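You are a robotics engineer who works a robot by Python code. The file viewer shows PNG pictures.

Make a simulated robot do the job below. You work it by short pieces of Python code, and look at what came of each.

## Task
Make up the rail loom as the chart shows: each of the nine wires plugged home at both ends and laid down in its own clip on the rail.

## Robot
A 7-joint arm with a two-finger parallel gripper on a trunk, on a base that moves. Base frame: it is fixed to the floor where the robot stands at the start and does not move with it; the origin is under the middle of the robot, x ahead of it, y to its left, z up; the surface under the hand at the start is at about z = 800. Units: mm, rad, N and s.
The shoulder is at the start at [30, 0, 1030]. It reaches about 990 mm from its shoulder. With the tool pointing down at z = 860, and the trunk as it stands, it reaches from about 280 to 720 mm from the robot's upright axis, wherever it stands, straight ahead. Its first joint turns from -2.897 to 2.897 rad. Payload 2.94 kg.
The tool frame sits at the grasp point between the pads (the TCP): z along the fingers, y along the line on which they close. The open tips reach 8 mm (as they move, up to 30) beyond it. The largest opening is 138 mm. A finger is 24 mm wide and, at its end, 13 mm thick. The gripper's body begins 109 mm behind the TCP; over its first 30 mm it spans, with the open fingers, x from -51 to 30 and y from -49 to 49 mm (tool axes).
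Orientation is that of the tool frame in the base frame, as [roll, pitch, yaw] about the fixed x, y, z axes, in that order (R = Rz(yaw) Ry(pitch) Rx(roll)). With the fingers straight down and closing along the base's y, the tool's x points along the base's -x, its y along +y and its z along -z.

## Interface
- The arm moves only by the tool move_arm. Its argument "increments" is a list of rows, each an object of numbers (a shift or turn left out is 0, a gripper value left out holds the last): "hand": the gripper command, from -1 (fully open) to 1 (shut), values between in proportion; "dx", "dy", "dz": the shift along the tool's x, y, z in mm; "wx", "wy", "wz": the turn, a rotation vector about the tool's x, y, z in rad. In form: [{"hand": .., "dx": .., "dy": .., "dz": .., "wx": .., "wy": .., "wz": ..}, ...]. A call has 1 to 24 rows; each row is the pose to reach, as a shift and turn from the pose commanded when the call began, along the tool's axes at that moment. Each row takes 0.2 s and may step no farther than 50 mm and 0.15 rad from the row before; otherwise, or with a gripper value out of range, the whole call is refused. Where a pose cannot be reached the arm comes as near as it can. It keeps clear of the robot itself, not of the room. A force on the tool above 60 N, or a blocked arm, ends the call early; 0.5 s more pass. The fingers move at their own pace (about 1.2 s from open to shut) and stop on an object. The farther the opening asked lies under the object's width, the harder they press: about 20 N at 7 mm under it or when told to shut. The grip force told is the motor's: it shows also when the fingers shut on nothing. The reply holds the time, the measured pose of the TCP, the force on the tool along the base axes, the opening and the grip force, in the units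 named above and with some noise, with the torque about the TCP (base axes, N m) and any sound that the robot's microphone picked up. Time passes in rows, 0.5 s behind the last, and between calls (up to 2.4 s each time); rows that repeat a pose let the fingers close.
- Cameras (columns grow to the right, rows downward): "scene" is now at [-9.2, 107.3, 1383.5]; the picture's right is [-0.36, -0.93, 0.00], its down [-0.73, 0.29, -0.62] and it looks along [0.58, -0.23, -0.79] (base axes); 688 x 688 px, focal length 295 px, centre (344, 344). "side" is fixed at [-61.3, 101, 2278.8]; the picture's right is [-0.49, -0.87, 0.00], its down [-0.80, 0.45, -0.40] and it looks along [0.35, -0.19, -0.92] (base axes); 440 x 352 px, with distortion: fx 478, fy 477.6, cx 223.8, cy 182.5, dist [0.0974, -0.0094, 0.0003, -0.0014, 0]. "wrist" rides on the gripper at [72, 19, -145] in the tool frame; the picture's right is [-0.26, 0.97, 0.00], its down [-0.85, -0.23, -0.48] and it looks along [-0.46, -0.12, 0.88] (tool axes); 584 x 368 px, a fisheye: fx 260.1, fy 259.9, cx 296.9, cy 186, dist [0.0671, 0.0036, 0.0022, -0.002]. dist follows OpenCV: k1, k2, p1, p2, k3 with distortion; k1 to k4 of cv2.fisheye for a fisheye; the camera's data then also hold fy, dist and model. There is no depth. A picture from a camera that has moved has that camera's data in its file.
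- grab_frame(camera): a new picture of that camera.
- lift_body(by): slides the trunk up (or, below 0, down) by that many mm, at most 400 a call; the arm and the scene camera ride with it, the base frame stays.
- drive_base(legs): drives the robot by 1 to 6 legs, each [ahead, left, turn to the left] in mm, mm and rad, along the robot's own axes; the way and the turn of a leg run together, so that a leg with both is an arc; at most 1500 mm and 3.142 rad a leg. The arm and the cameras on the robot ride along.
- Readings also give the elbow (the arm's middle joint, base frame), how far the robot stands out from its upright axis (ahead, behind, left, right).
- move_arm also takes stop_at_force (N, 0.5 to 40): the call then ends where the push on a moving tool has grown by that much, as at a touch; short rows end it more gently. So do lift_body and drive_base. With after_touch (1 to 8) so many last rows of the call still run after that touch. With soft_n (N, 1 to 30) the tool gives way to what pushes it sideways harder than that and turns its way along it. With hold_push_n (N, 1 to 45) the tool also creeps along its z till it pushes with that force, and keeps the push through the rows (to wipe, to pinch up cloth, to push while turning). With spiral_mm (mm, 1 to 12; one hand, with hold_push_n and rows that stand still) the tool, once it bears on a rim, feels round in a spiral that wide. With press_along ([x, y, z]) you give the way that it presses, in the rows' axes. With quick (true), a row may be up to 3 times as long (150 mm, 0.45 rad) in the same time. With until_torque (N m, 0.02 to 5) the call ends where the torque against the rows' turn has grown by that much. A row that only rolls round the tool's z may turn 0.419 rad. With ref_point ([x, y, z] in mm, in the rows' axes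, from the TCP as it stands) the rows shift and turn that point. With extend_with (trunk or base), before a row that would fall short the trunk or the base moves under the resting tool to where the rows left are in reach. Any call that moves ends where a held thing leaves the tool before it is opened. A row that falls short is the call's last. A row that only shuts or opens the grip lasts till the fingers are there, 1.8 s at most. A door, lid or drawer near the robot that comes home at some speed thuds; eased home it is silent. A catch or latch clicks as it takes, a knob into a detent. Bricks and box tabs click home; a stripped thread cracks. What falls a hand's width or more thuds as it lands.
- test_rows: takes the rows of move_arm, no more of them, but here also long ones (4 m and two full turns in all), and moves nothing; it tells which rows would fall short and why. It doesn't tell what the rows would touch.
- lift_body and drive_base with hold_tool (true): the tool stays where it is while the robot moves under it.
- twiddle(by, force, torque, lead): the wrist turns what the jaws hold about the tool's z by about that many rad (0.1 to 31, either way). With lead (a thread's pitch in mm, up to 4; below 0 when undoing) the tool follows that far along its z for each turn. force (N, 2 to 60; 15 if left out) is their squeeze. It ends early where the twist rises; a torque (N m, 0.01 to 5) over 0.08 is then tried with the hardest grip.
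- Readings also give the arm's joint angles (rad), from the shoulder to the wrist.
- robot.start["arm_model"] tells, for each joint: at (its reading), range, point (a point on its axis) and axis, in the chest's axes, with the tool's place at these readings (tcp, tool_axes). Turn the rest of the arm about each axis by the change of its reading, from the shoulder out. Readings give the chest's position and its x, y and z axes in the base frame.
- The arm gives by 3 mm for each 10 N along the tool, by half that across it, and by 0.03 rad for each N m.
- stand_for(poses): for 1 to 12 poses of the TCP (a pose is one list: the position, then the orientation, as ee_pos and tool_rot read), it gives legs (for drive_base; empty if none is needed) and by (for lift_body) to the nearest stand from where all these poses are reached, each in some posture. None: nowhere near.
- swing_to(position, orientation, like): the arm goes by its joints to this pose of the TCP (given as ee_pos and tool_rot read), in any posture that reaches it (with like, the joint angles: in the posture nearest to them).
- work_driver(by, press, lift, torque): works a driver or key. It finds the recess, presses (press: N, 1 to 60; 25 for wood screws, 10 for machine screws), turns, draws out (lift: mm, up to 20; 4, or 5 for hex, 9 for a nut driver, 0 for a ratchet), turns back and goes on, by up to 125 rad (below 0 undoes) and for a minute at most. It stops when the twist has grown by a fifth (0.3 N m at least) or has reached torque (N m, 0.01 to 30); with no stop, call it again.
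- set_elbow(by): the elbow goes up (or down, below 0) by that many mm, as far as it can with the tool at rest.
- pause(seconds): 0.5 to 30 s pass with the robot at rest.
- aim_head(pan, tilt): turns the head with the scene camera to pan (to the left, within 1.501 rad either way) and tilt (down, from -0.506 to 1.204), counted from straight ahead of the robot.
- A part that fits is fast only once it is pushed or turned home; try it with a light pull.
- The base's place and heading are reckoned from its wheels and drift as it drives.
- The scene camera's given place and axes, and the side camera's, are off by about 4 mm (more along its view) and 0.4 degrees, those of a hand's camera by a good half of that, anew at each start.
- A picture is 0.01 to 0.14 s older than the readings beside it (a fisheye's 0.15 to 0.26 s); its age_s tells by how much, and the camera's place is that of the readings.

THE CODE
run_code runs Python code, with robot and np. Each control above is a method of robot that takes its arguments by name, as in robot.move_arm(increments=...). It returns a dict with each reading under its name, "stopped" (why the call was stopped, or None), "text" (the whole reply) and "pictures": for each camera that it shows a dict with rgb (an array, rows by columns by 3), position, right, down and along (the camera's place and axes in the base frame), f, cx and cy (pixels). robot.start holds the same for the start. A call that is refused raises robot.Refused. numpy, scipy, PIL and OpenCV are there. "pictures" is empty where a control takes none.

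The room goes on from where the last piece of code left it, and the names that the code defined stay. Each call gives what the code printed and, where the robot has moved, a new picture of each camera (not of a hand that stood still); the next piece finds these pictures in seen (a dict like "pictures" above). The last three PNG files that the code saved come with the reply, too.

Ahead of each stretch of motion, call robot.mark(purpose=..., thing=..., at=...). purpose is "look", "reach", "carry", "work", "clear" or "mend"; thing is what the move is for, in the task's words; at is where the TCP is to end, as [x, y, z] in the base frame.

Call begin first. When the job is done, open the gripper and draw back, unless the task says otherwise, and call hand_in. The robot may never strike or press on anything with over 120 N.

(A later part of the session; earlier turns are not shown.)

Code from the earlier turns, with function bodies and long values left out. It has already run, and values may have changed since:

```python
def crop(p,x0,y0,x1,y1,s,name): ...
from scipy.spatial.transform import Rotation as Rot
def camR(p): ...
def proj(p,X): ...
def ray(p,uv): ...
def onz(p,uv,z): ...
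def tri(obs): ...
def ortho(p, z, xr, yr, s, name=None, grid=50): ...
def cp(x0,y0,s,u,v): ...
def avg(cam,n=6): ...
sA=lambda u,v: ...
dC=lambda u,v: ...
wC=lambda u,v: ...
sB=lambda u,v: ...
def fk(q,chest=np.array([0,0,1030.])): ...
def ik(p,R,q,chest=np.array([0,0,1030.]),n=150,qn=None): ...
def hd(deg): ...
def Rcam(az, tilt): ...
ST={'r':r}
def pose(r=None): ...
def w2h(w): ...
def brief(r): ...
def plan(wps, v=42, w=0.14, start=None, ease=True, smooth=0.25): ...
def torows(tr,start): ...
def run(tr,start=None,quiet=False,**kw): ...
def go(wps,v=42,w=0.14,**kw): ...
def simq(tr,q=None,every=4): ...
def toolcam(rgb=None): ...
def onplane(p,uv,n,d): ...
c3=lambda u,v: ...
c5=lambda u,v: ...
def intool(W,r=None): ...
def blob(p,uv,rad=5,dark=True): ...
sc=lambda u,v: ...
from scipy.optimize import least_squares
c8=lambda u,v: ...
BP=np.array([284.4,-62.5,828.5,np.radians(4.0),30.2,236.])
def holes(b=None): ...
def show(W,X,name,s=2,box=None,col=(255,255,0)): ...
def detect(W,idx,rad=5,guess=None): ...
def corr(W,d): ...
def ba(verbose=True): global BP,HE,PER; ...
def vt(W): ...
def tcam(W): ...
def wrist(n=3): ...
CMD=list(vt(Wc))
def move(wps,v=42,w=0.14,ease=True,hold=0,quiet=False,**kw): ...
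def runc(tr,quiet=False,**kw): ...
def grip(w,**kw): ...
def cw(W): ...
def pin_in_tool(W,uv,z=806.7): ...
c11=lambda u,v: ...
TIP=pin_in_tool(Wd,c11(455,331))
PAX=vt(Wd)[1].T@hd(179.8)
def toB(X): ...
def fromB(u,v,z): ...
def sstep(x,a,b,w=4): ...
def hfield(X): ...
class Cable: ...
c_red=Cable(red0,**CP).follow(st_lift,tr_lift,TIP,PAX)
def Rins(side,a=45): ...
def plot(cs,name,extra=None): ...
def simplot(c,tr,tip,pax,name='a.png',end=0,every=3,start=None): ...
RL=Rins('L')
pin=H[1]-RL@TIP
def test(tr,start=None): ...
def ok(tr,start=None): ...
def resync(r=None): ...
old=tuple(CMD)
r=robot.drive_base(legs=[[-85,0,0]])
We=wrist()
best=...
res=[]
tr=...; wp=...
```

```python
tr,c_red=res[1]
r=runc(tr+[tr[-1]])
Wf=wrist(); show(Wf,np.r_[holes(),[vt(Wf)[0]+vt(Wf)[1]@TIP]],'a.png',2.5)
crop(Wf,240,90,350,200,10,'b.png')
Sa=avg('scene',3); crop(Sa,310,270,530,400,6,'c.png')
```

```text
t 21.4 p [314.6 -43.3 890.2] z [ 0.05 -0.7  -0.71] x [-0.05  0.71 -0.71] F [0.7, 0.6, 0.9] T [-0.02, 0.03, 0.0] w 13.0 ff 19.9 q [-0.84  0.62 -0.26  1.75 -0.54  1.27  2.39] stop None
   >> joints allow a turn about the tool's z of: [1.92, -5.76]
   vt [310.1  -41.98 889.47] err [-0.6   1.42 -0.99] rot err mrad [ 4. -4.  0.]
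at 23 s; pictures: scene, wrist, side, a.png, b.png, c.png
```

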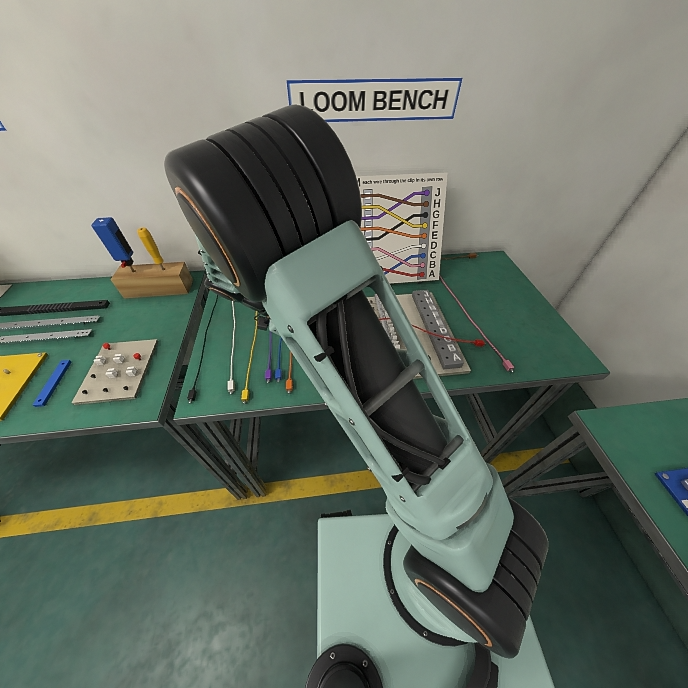

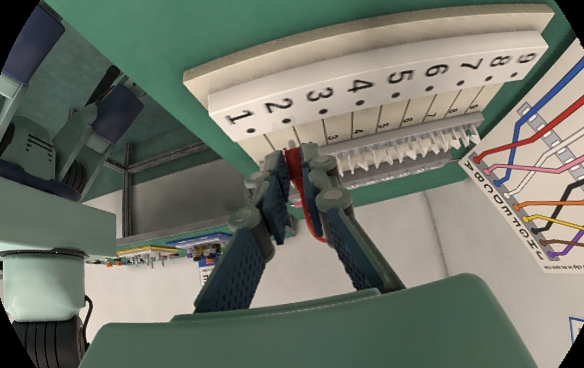

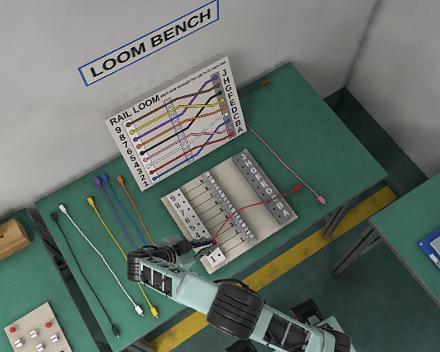

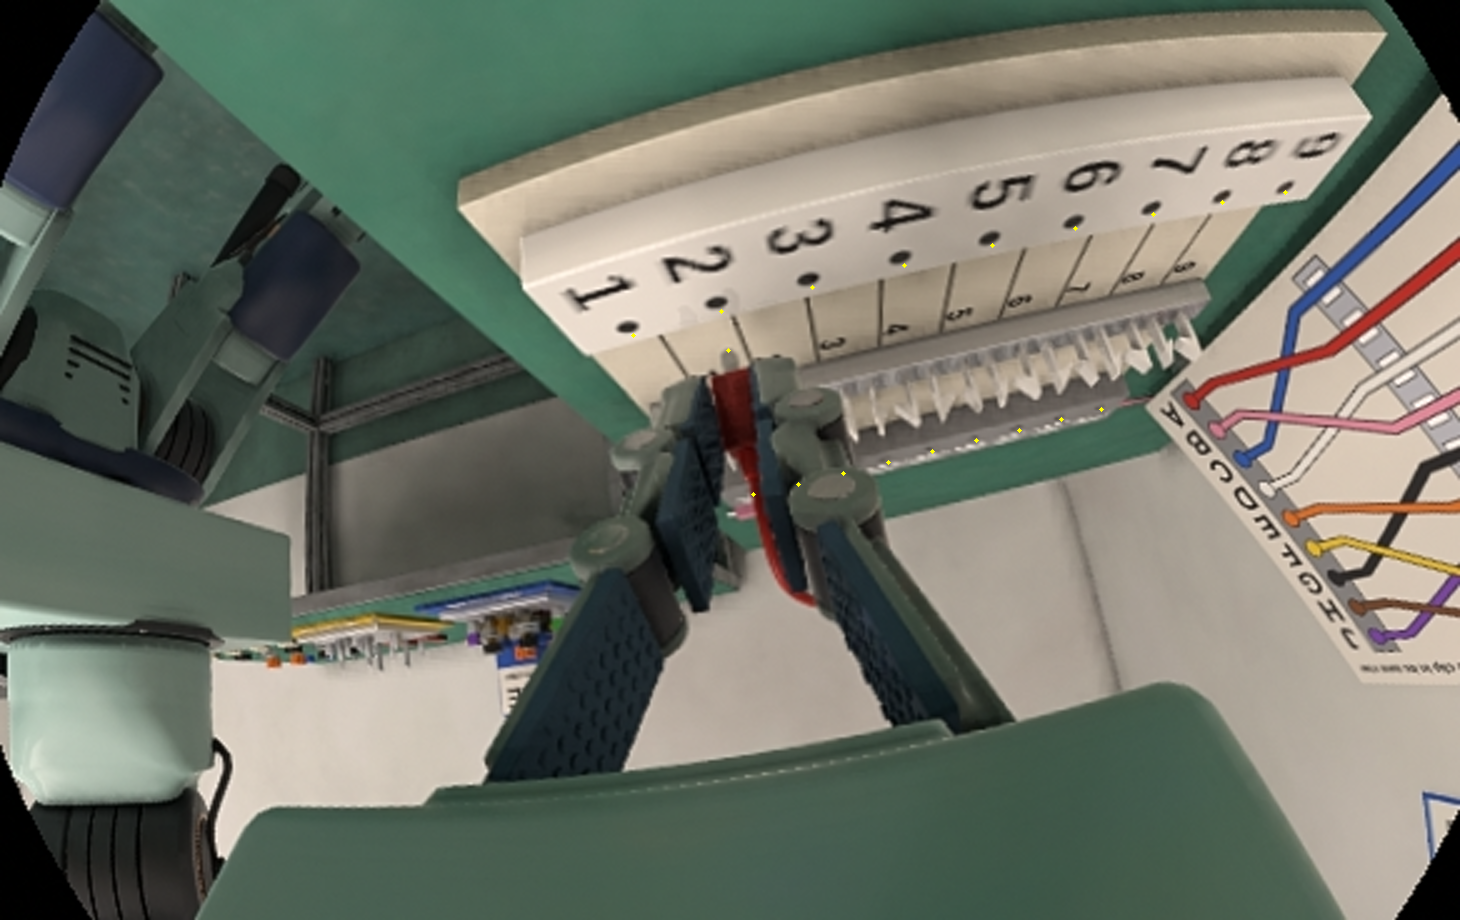

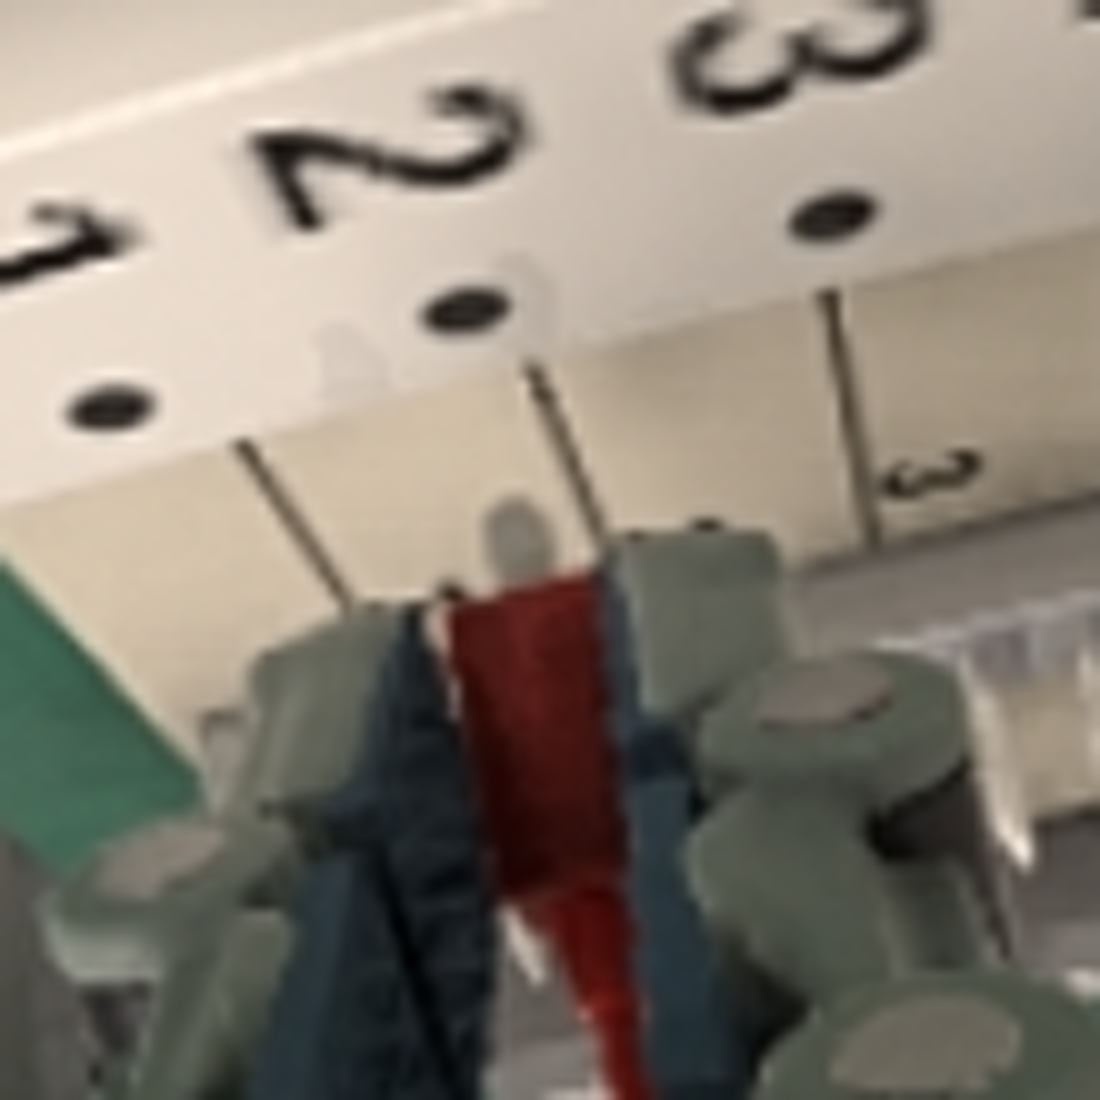

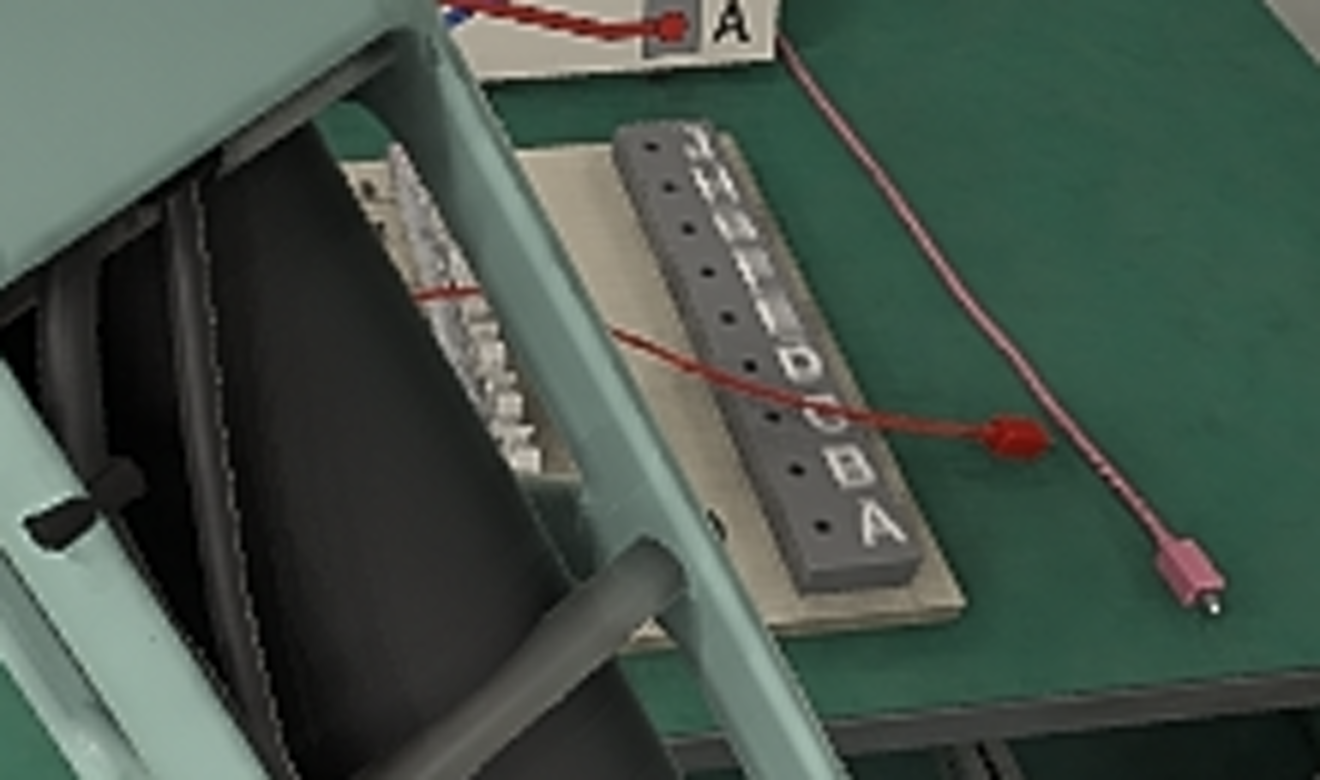

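```python
def locate(W,idx,rad=6,guess=None,verbose=True,b0=None):
    # board pose as seen from this one picture (camera pose taken as given)
    b0=np.array(BP if b0 is None else b0); b0[4]=30; b0[5]=230
    G=proj(W,holes(b0)); o={}
    for i in idx:
        u=blob(W,guess[i] if guess and i in guess else G[i],rad)
        if u is not None: o[i]=u
    ii=list(o); U=np.array([o[i] for i in ii]); Hb=holes(b0); c=Hb[ii].mean(0)
    def tf(x,X): return (X-c)@Rot.from_rotvec(x[3:]).as_matrix().T+c+x[:3]
    def f(x): return np.r_[((proj(W,tf(x,Hb[ii]))-U)/0.2).ravel(),x[:3]/[5,5,3],x[3:]/[0.005,0.005,0.01]]
    s=least_squares(f,np.zeros(6),x_scale=[1,1,1,.005,.005,.005],loss='soft_l1',f_scale=2); Hn=tf(s.x,Hb)
    if verbose: print('board shift',s.x[:3],'rot mrad',s.x[3:]*1000,'res',dict(zip(ii,np.linalg.norm(proj(W,Hn[ii])-U,axis=1).round(1).tolist())))
    return Hn,o
Hn,o=locate(Wf,range(9),6); OBS2=[('Wf',Wf,o)]
p,R=vt(Wf); tip=p+R@TIP; print('hole',Hn[1],'tip',tip,'d',Hn[1]-tip, proj(Wf,tip), cp(240,90,10,510,493))
Wg=seen['wrist']; print(vt(Wg)[0],p); Hn2,o=locate(Wg,range(9),6); print(Hn2[1]-(vt(Wg)[0]+vt(Wg)[1]@TIP))
```

```text
board shift [-1.11  1.46 -1.88] rot mrad [ 0.38 -6.65 -2.69] res {0: 0.2, 1: 0.1, 2: 0.1, 3: 0.1, 4: 0.1, 5: 0.2, 6: 0.2, 7: 0.2, 8: 4.7}
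hole [310.75 -66.44 830.45] tip [311.4  -66.71 848.03] d [ -0.65   0.27 -17.59] [[290.91 139.63]] (290.55, 138.85)
[310.18 -42.11 889.66] [310.18 -42.11 889.64]
board shift [-1.17  1.53 -1.96] rot mrad [ 0.39 -6.96 -2.57] res {0: 0.1, 1: 0.1, 2: 0.1, 3: 0.1, 4: 0.1, 5: 0.2, 6: 0.2, 7: 0.2, 8: 4.8}
[ -0.71   0.35 -17.72]
at 23 s; pictures: none, as the robot has not moved
```

```python
robot.mark(purpose='work',thing='red wire, plug into socket 2',at=(CMD[0]+[0,0,-28]).tolist())
p1=CMD[0]+np.array([-0.7,0.3,-14.5])
r=move([(p1,CMD[1])],v=10)
Wh=wrist(); Hn,o=locate(Wh,[0,2,3,4,5,6,7],5); p,R=vt(Wh); print(Hn[1]-(p+R@TIP))
crop(Wh,240,90,350,200,8,'a.png')
```

```text
t 23.9 p [309.7 -45.2 875.9] z [ 0.05 -0.7  -0.71] x [-0.05  0.71 -0.71] F [0.3, 0.0, -0.1] T [0.0, 0.0, -0.01] w 13.0 ff 20.5 q [-0.84  0.64 -0.26  1.76 -0.54  1.25  2.41] stop None
   >> joints allow a turn about the tool's z of: [1.92, -5.76]
   vt [310.53 -43.33 877.93] err [ 0.53 -0.23  1.97] rot err mrad [ 1. -3.  0.]
board shift [ 0.62  0.21 -2.03] rot mrad [ 0.24 -3.75 -3.93] res {0: 0.0, 2: 0.1, 3: 0.0, 4: 0.0, 5: 0.1, 6: 0.1, 7: 0.1}
[ 0.77  0.45 -5.81]
at 24 s; pictures: scene, wrist, side, a.png
```

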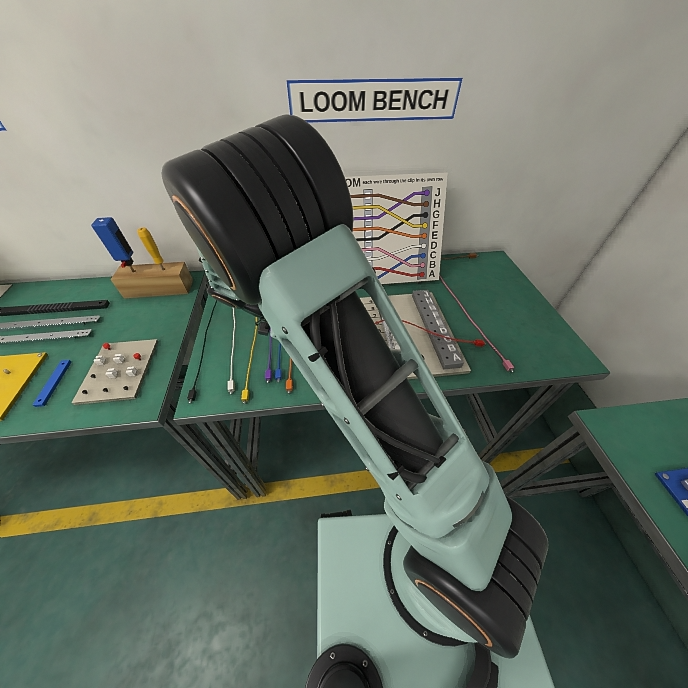

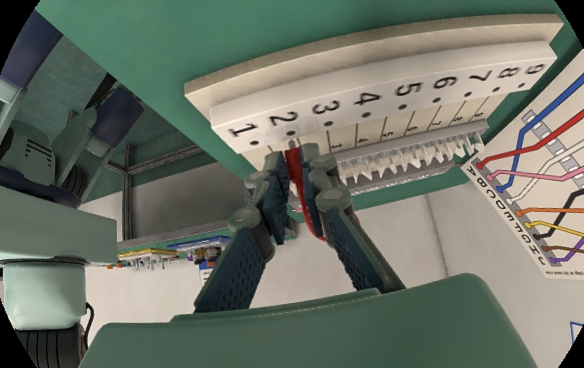

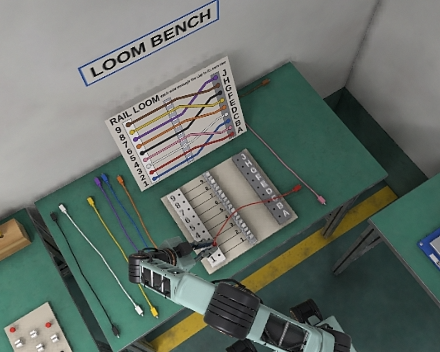

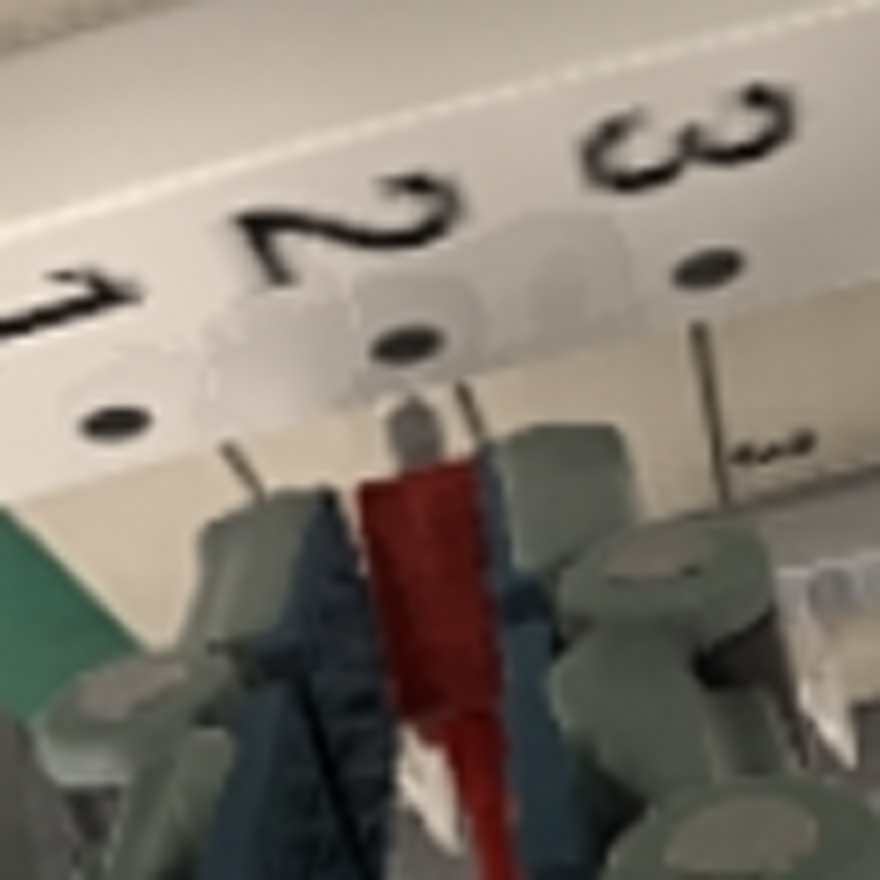

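```python
Wh=seen['wrist']; Hn,o=locate(Wh,[0,2,3,4,5,6,7],5); p,R=vt(Wh); d=Hn[1]-(p+R@TIP); print(d)
p1=CMD[0]+np.array([0.4,0.3,-3]); z0=CMD[0][2]
r=move([(p1,CMD[1]),(p1+[0,0,-18],CMD[1])],v=2.0,ease=False,stop_at_force=10)
Wi=wrist(); Hn,o=locate(Wi,[0,2,3,4,5,6,7],5); p,R=vt(Wi); print(Hn[1]-(p+R@TIP))
crop(Wi,240,90,350,200,8,'a.png')
```

```text
board shift [ 0.61  0.22 -2.03] rot mrad [ 0.24 -3.76 -3.93] res {0: 0.0, 2: 0.1, 3: 0.0, 4: 0.0, 5: 0.1, 6: 0.0, 7: 0.1}
[ 0.77  0.46 -5.81]
t 26.1 p [311.8 -42.9 867.5] z [ 0.06 -0.7  -0.71] x [-0.04  0.71 -0.71] F [0.6, 1.3, -4.1] T [0.15, -0.02, 0.04] w 13.0 ff 19.9 q [-0.85  0.66 -0.26  1.77 -0.54  1.22  2.43] stop stopped in row 8: the force on the tool changed by as much as was asked; the commanded pose now lies on the row's line, as far along as the tool got
   >> joints allow a turn about the tool's z of: [1.92, -5.934]
   >> stopped in row 8: the force on the tool changed by as much as was asked; the commanded pose now lies on the row's line, as far along as the tool got
   vt [311.72 -40.74 866.32] err [ 1.32  2.07 11.36] rot err mrad [  4. -12.   5.]
board shift [ 1.69  1.53 -1.73] rot mrad [ 0.21 -3.28 -4.2 ] res {0: 0.0, 2: 0.1, 3: 0.0, 4: 0.0, 5: 0.1, 6: 0.0, 7: 0.0}
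[ 0.12 -0.93  6.19]
at 26 s; pictures: scene, wrist, side, a.png
```

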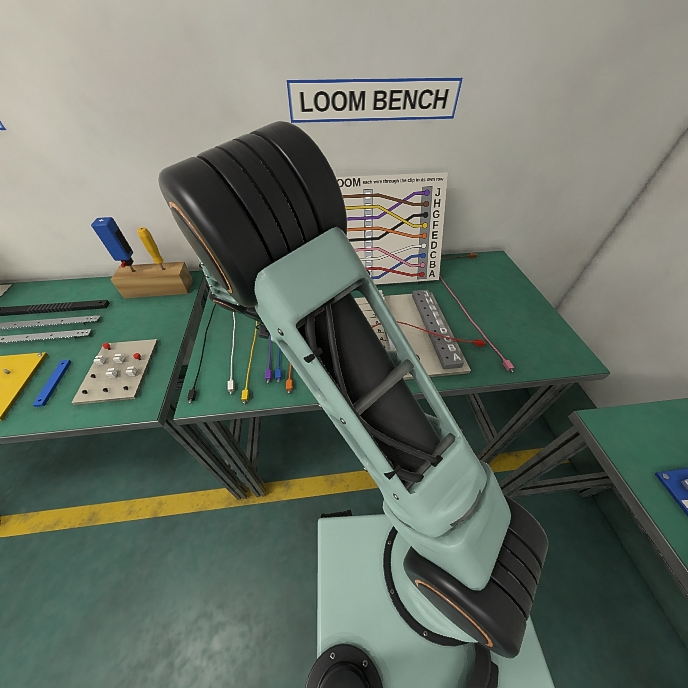

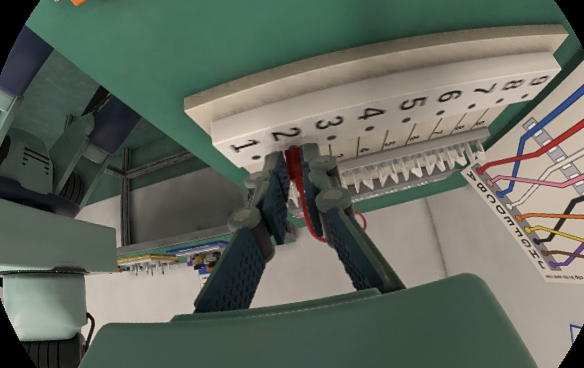

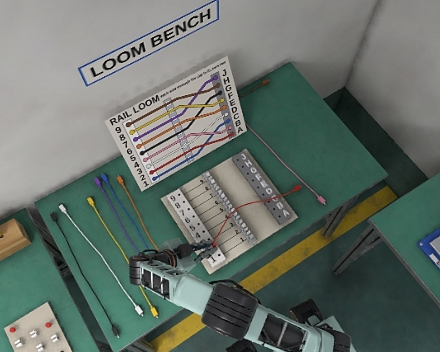

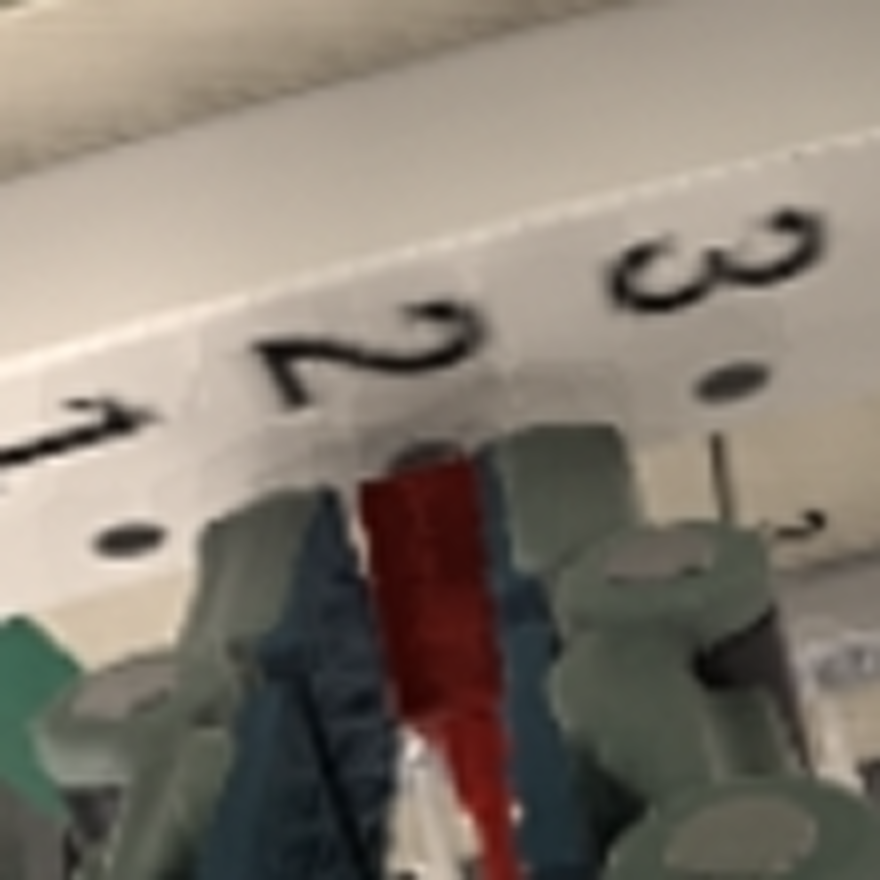

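```python
r=move([(CMD[0]+[0,0,-11],CMD[1])],v=1.2,ease=False,stop_at_force=22)
Wi=wrist(); Hn,o=locate(Wi,[0,2,3,4,5,6,7],5); p,R=vt(Wi); print(Hn[1]-(p+R@TIP))
crop(Wi,240,90,350,200,8,'a.png')
```

```text
t 28.3 p [312.6 -42.4 862.1] z [ 0.05 -0.71 -0.7 ] x [-0.05  0.7  -0.72] F [2.1, 3.1, 15.5] T [-0.32, -0.04, 0.1] w 13.0 ff 19.4 q [-0.85  0.68 -0.26  1.76 -0.54  1.23  2.43] stop None
   >> joints allow a turn about the tool's z of: [1.92, -5.934]
   >> heard: snap
   vt [311.78 -41.55 862.9 ] err [ 0.06 -0.81  7.58] rot err mrad [-16.   7.  -2.]
board shift [ 1.38  0.07 -1.87] rot mrad [ 0.23 -3.56 -4.3 ] res {0: 0.0, 2: 0.0, 3: 0.0, 4: 0.1, 5: 0.1, 6: 0.0, 7: 0.0}
[ 0.11 -0.88  9.06]
at 28 s; pictures: scene, wrist, side, a.png
```

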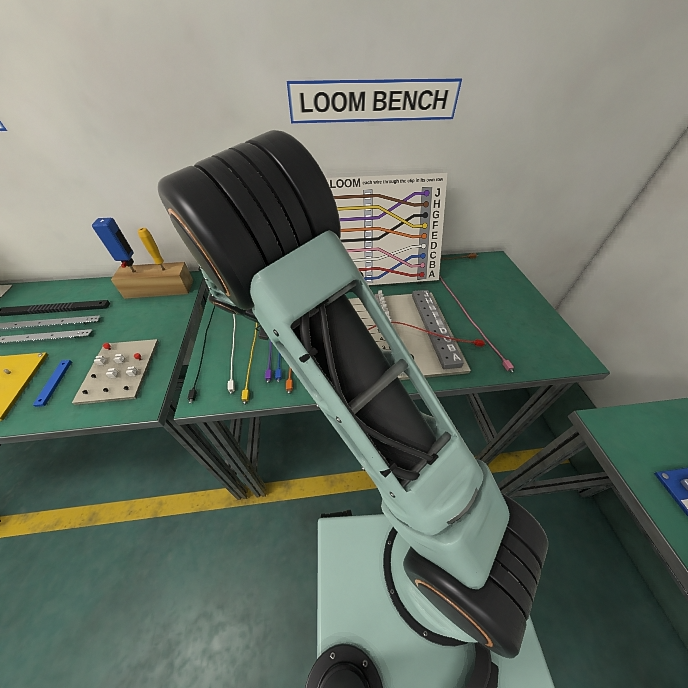

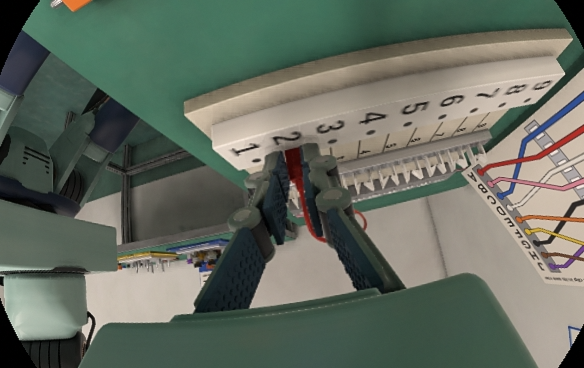

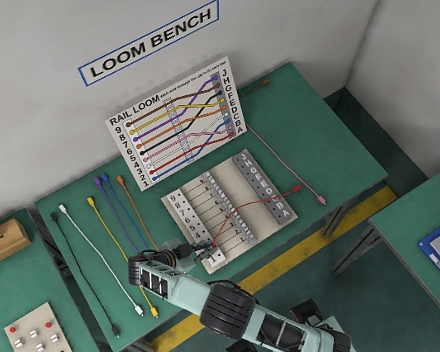

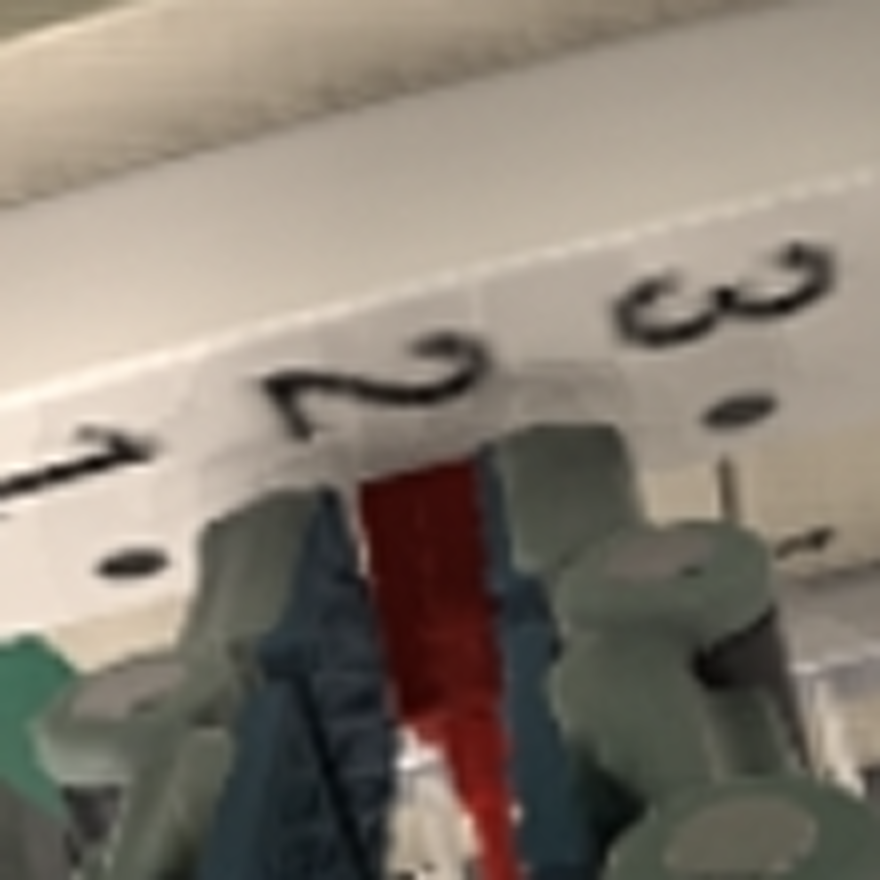

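```python
def depth(k,side='L',skip=(),rad=5,W=None,verbose=False):
    W=W or wrist(2); base=0 if side=='L' else 9
    idx=[base+i for i in range(9) if i!=k and (base+i) not in FILLED and i not in skip and abs(i-k)<=6]
    Hn,o=locate(W,idx,rad,verbose=verbose); p,R=vt(W); return Hn[base+k]-(p+R@TIP)
FILLED=set()
r=move([(CMD[0]+[0,0,10],CMD[1])],v=4,ease=False,hold=1)
print(depth(1))
```

```text
t 29.2 p [312.9 -42.3 863.4] z [ 0.05 -0.7  -0.71] x [-0.05  0.71 -0.7 ] F [1.9, 2.3, -8.0] T [0.27, -0.08, 0.06] w 13.0 ff 19.7 q [-0.84  0.66 -0.26  1.77 -0.53  1.22  2.41] stop None
   >> joints allow a turn about the tool's z of: [1.92, -5.934]
   vt [311.44 -40.75 864.25] err [-0.28 -0.02 -1.07] rot err mrad [ 5. 14. -2.]
[ 0.14 -1.07  8.95]
at 29 s; pictures: scene, wrist, side
```

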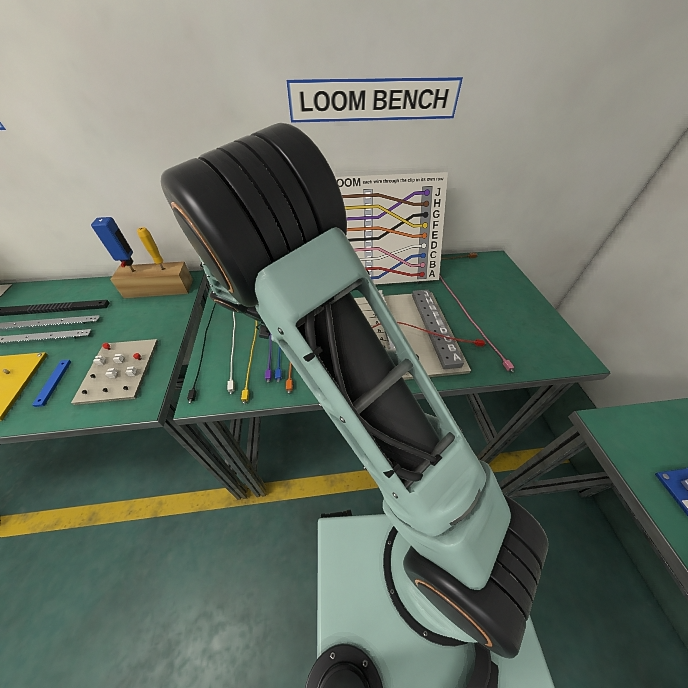

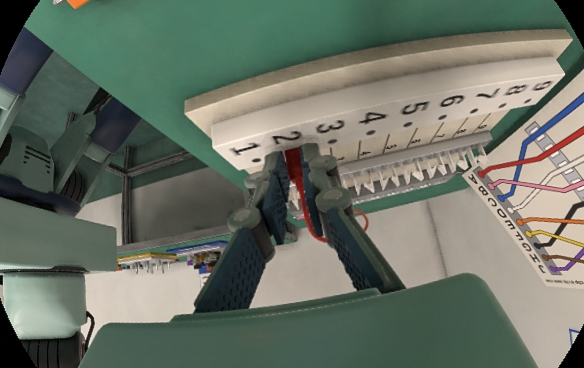

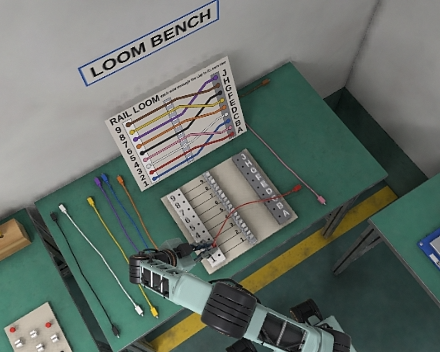

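```python
FILLED.add(1)
robot.mark(purpose='clear',thing='red wire, plug in socket 2',at=(CMD[0]-60*CMD[1][:,2]).tolist())
p,R=CMD[0].copy(),CMD[1].copy()
tr=[(p+[0,0,-2.5],R,21),(p+[0,0,-2.5],R,21)]; ST['w']=21
tr+=plan([(p-60*R[:,2],R,26)],start=(p+[0,0,-2.5],R),v=25)
r=runc(tr)
Wj=wrist(); crop(Wj,200,60,500,260,4,'a.png')
Sa=avg('scene',3); Da=avg('side',3)
ortho(Sa,808,(270,480),(-500,-260),4,'b.png',grid=20); ortho(Da,808,(270,480),(-500,-260),4,'c.png',grid=20);
```

```text
t 30.9 p [306.   -1.  909.8] z [ 0.05 -0.7  -0.71] x [-0.05  0.71 -0.71] F [0.6, -0.7, 0.0] T [0.02, -0.04, 0.0] w 25.3 ff 0.0 q [-0.89  0.64 -0.24  1.65 -0.49  1.38  2.39] stop None
   >> joints allow a turn about the tool's z of: [1.92, -5.76]
   vt [305.18   0.84 909.1 ] err [-2.84 -0.58  1.25] rot err mrad [ -2.  13. -11.]
at 31 s; pictures: scene, wrist, side, a.png, b.png, c.png
```

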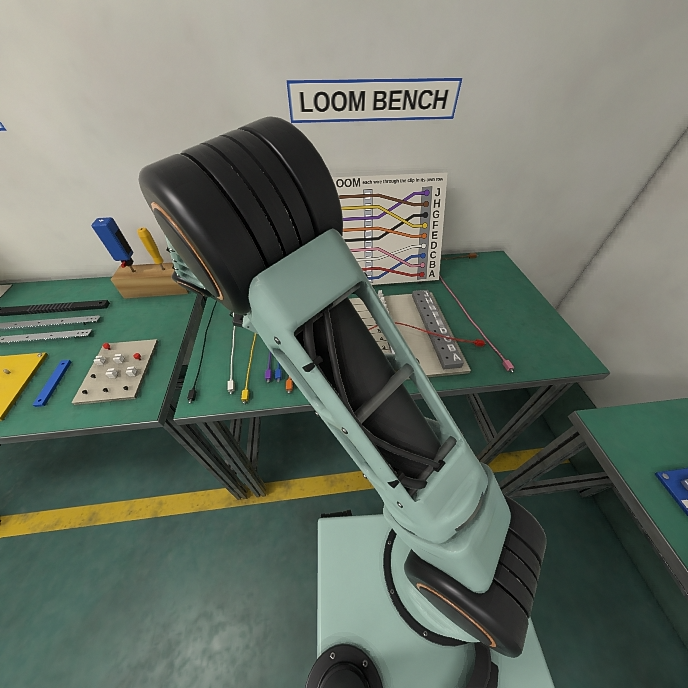

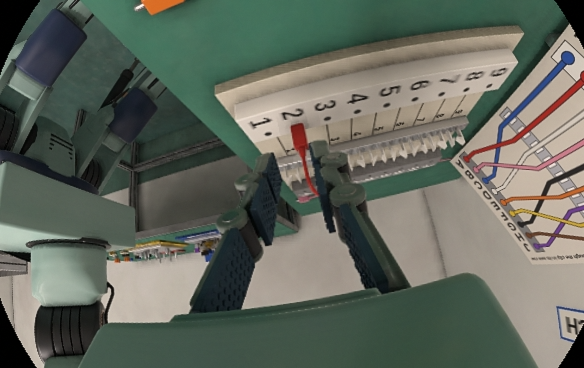

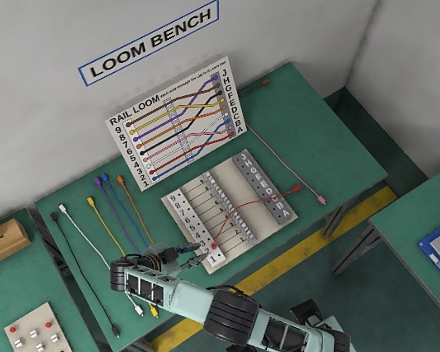

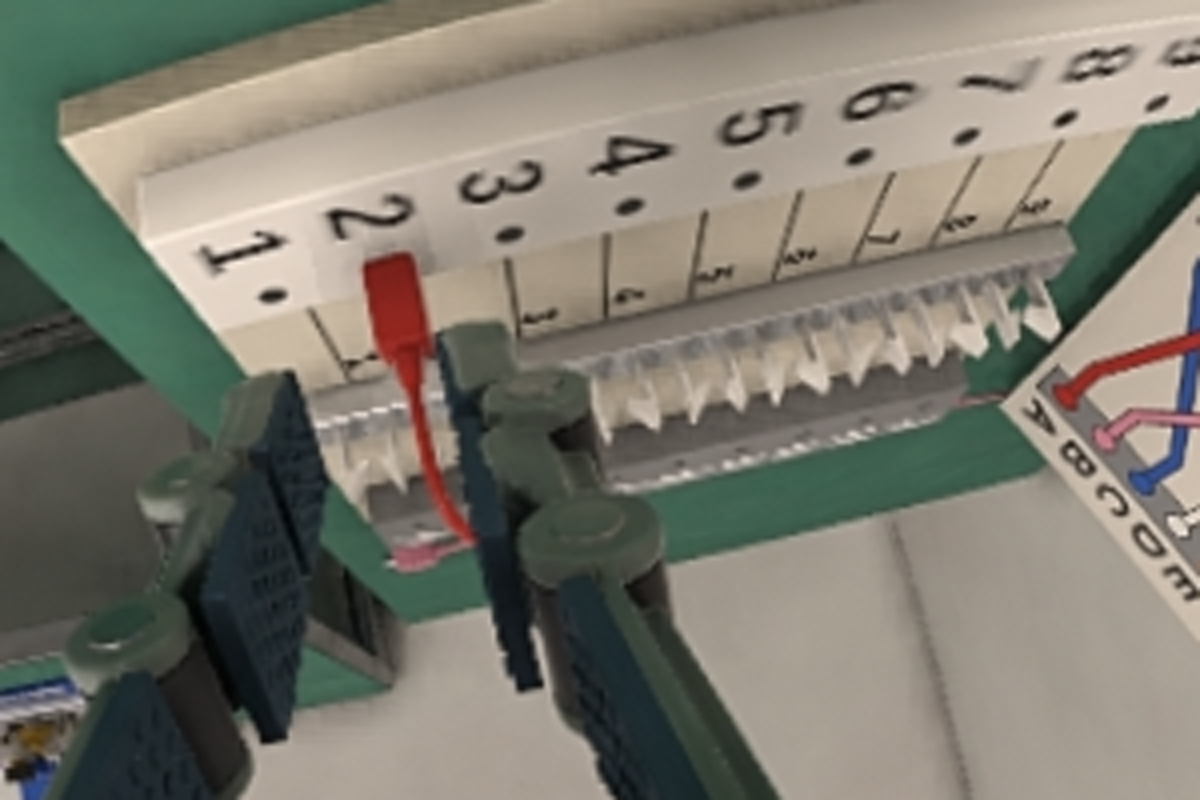

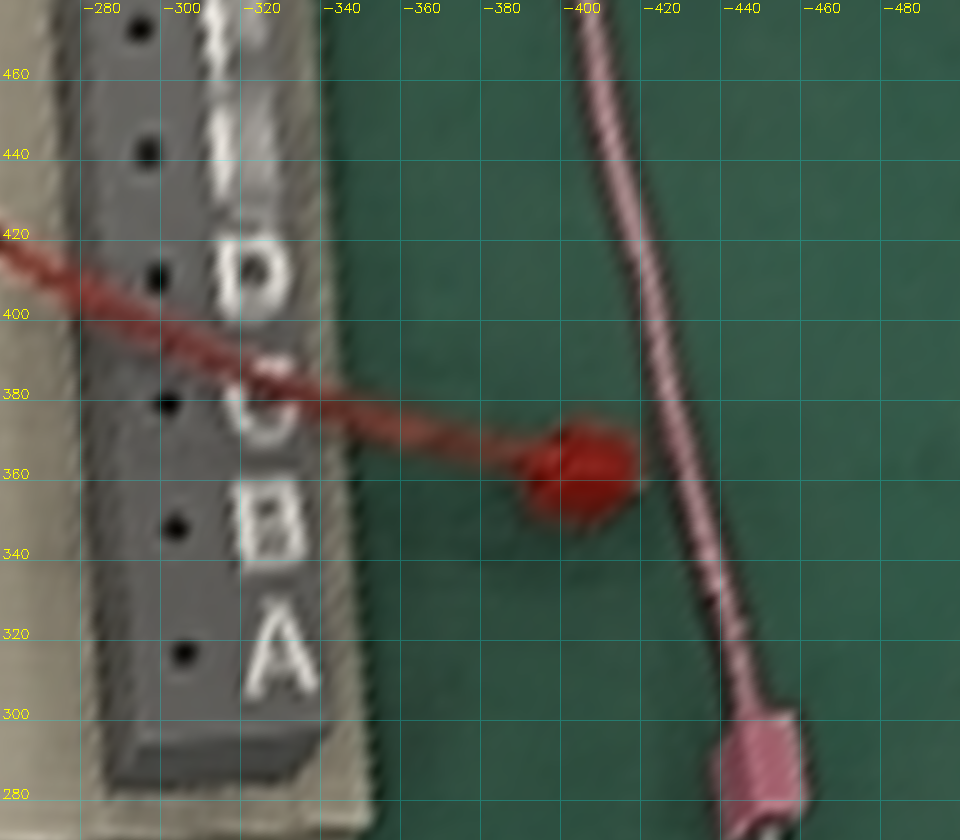

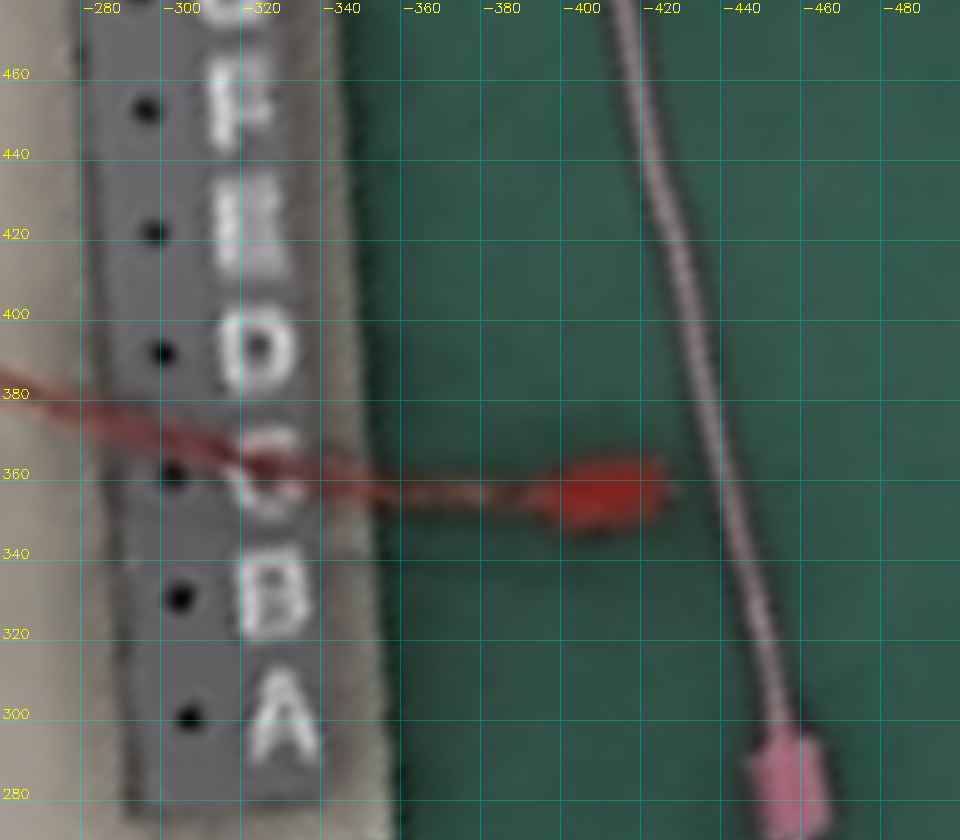

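```python
def Rmid(Ra,Rb,f,sign):
    # blend z by the short way, and roll the way that sign says
    za,zb=Ra[:,2],Rb[:,2]; ax=np.cross(za,zb); an=np.arctan2(np.linalg.norm(ax),za@zb); ax=ax/max(np.linalg.norm(ax),1e-9)
    M=(Rot.from_rotvec(ax*an).as_matrix()@Ra).T@Rb; roll=np.arctan2(M[1,0],M[0,0])
    if sign*roll<0 and abs(roll)>1.0: roll+=sign*2*np.pi
    return Rot.from_rotvec(ax*an*f).as_matrix()@Ra@Rot.from_rotvec([0,0,roll*f]).as_matrix()
Rg=Rcam(276,30); tipw=np.array([363,-428,803.]); pg=tipw-Rg@TIP; print(pg)
pre=pg-55*Rg[:,2]; Ra=CMD[1]
wp=[(np.array([315,-50,985.]),Rmid(Ra,Rg,0.2,-1),28),(np.array([340,-190,1000.]),Rmid(Ra,Rg,0.55,-1),32),(pre+[0,25,45],Rmid(Ra,Rg,0.88,-1),34),(pre,Rg,34)]
tr=plan(wp,start=tuple(CMD),v=42,w=0.145); o=ok(tr); print(o,len(tr)); simq(tr);
robot.mark(purpose='reach',thing='red wire, second plug',at=pg.tolist())
if o[0]:
    r=runc(tr+[tr[-1]])
    Wk=wrist(); crop(Wk,240,70,360,190,9,'a.png'); Sa=avg('scene',3); crop(Sa,310,270,530,400,6,'c.png')
```

```text
[ 358.82 -394.55  837.66]
(False, 'would fall short: row 23 (row 23: joint 7 at its end (1 is at the shoulder); short by 1.0 mm and 0.419 rad; another posture of the arm reaches the last pose; with extend_with the robot looks for a place from which the rows are in reach)') 23
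0 [309.  -3. 920.] [-0.88  0.61 -0.23  1.66 -0.51  1.38  2.32] 0.0 0.0 wr [ 291.  187. 1114.]
4 [315. -51. 985.] [-0.71  0.42 -0.12  1.71 -0.58  1.44  1.65] 0.0 0.0 wr [ 299.  129. 1188.]
8 [ 328. -119.  997.] [-0.52  0.32 -0.06  1.8  -0.64  1.34  0.98] 0.0 0.0 wr [ 309.   51. 1208.]
12 [ 341. -198. 1000.] [-0.31  0.26 -0.04  1.84 -0.66  1.23  0.25] 0.0 0.0 wr [ 325.  -37. 1218.]
16 [ 352. -290.  968.] [-0.07  0.28 -0.04  1.9  -0.69  1.02 -0.46] 0.0 0.0 wr [ 334. -140. 1194.]
20 [ 356. -355.  913.] [ 0.13  0.38 -0.    1.92 -0.73  0.85 -1.1 ] 0.0 0.0 wr [ 341. -215. 1146.]
22 [ 356. -367.  885.] [ 0.18  0.43  0.01  1.93 -0.75  0.79 -1.3 ] 0.0 0.0 wr [ 342. -232. 1121.]
at 31 s; pictures: scene, wrist, side
```

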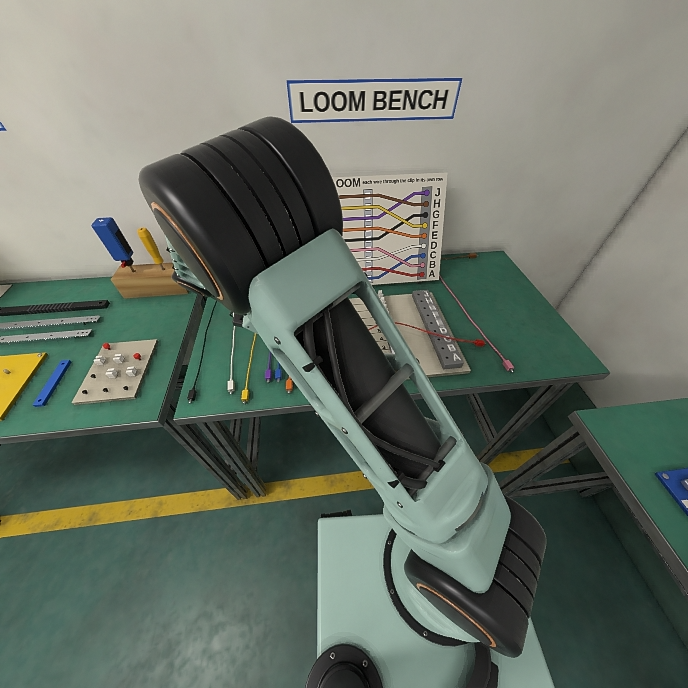

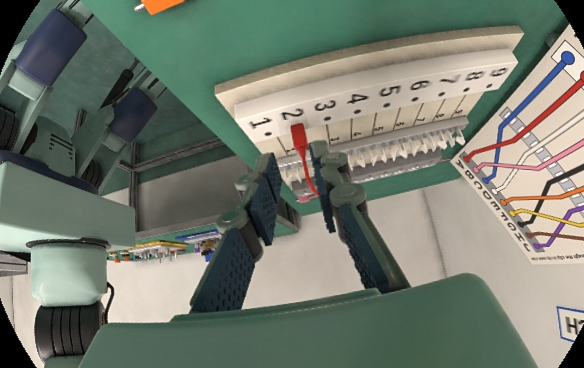

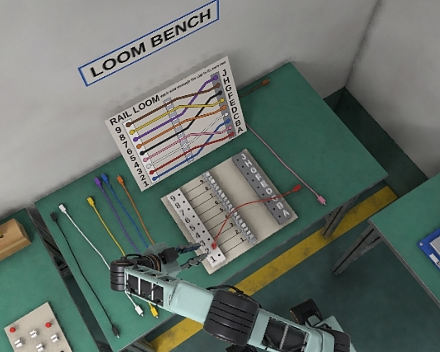

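```python
def torows(tr,start):
    p0,R0=start; rows=[]; prev=np.zeros(3)
    for p,R,w in tr:
        d=R0.T@(p-p0); rv=Rot.from_matrix(R0.T@R).as_rotvec(); a=np.linalg.norm(rv)
        if a>1e-6:
            alt=rv*(1-2*np.pi/a)
            if np.linalg.norm(alt-prev)<np.linalg.norm(rv-prev): rv=alt
        prev=rv
        rows.append(dict(dx=float(d[0]),dy=float(d[1]),dz=float(d[2]),wx=float(rv[0]),wy=float(rv[1]),wz=float(rv[2]),hand=w2h(w)))
    return rows
o=ok(tr); print(o)
if o[0]:
    r=runc(tr+[tr[-1]])
    Wk=wrist(); crop(Wk,240,70,360,190,9,'a.png'); Sa=avg('scene',3); crop(Sa,310,270,530,400,6,'c.png')
```

```text
(True, 'every row is in reach')
t 35.9 p [ 353.9 -372.4  886.5] z [ 0.04 -0.5  -0.87] x [ 0.09 -0.86  0.5 ] F [0.1, -1.5, -0.9] T [-0.04, -0.01, 0.04] w 33.1 ff 0.0 q [ 0.11  0.43 -0.08  1.92 -0.7   0.78 -1.35] stop None
   >> joints allow a turn about the tool's z of: [5.76, -1.745]
   vt [ 354.95 -370.82  886.84] err [-1.   -3.62  1.56] rot err mrad [-4. 15. -3.]
at 36 s; pictures: scene, wrist, side, a.png, c.png
```

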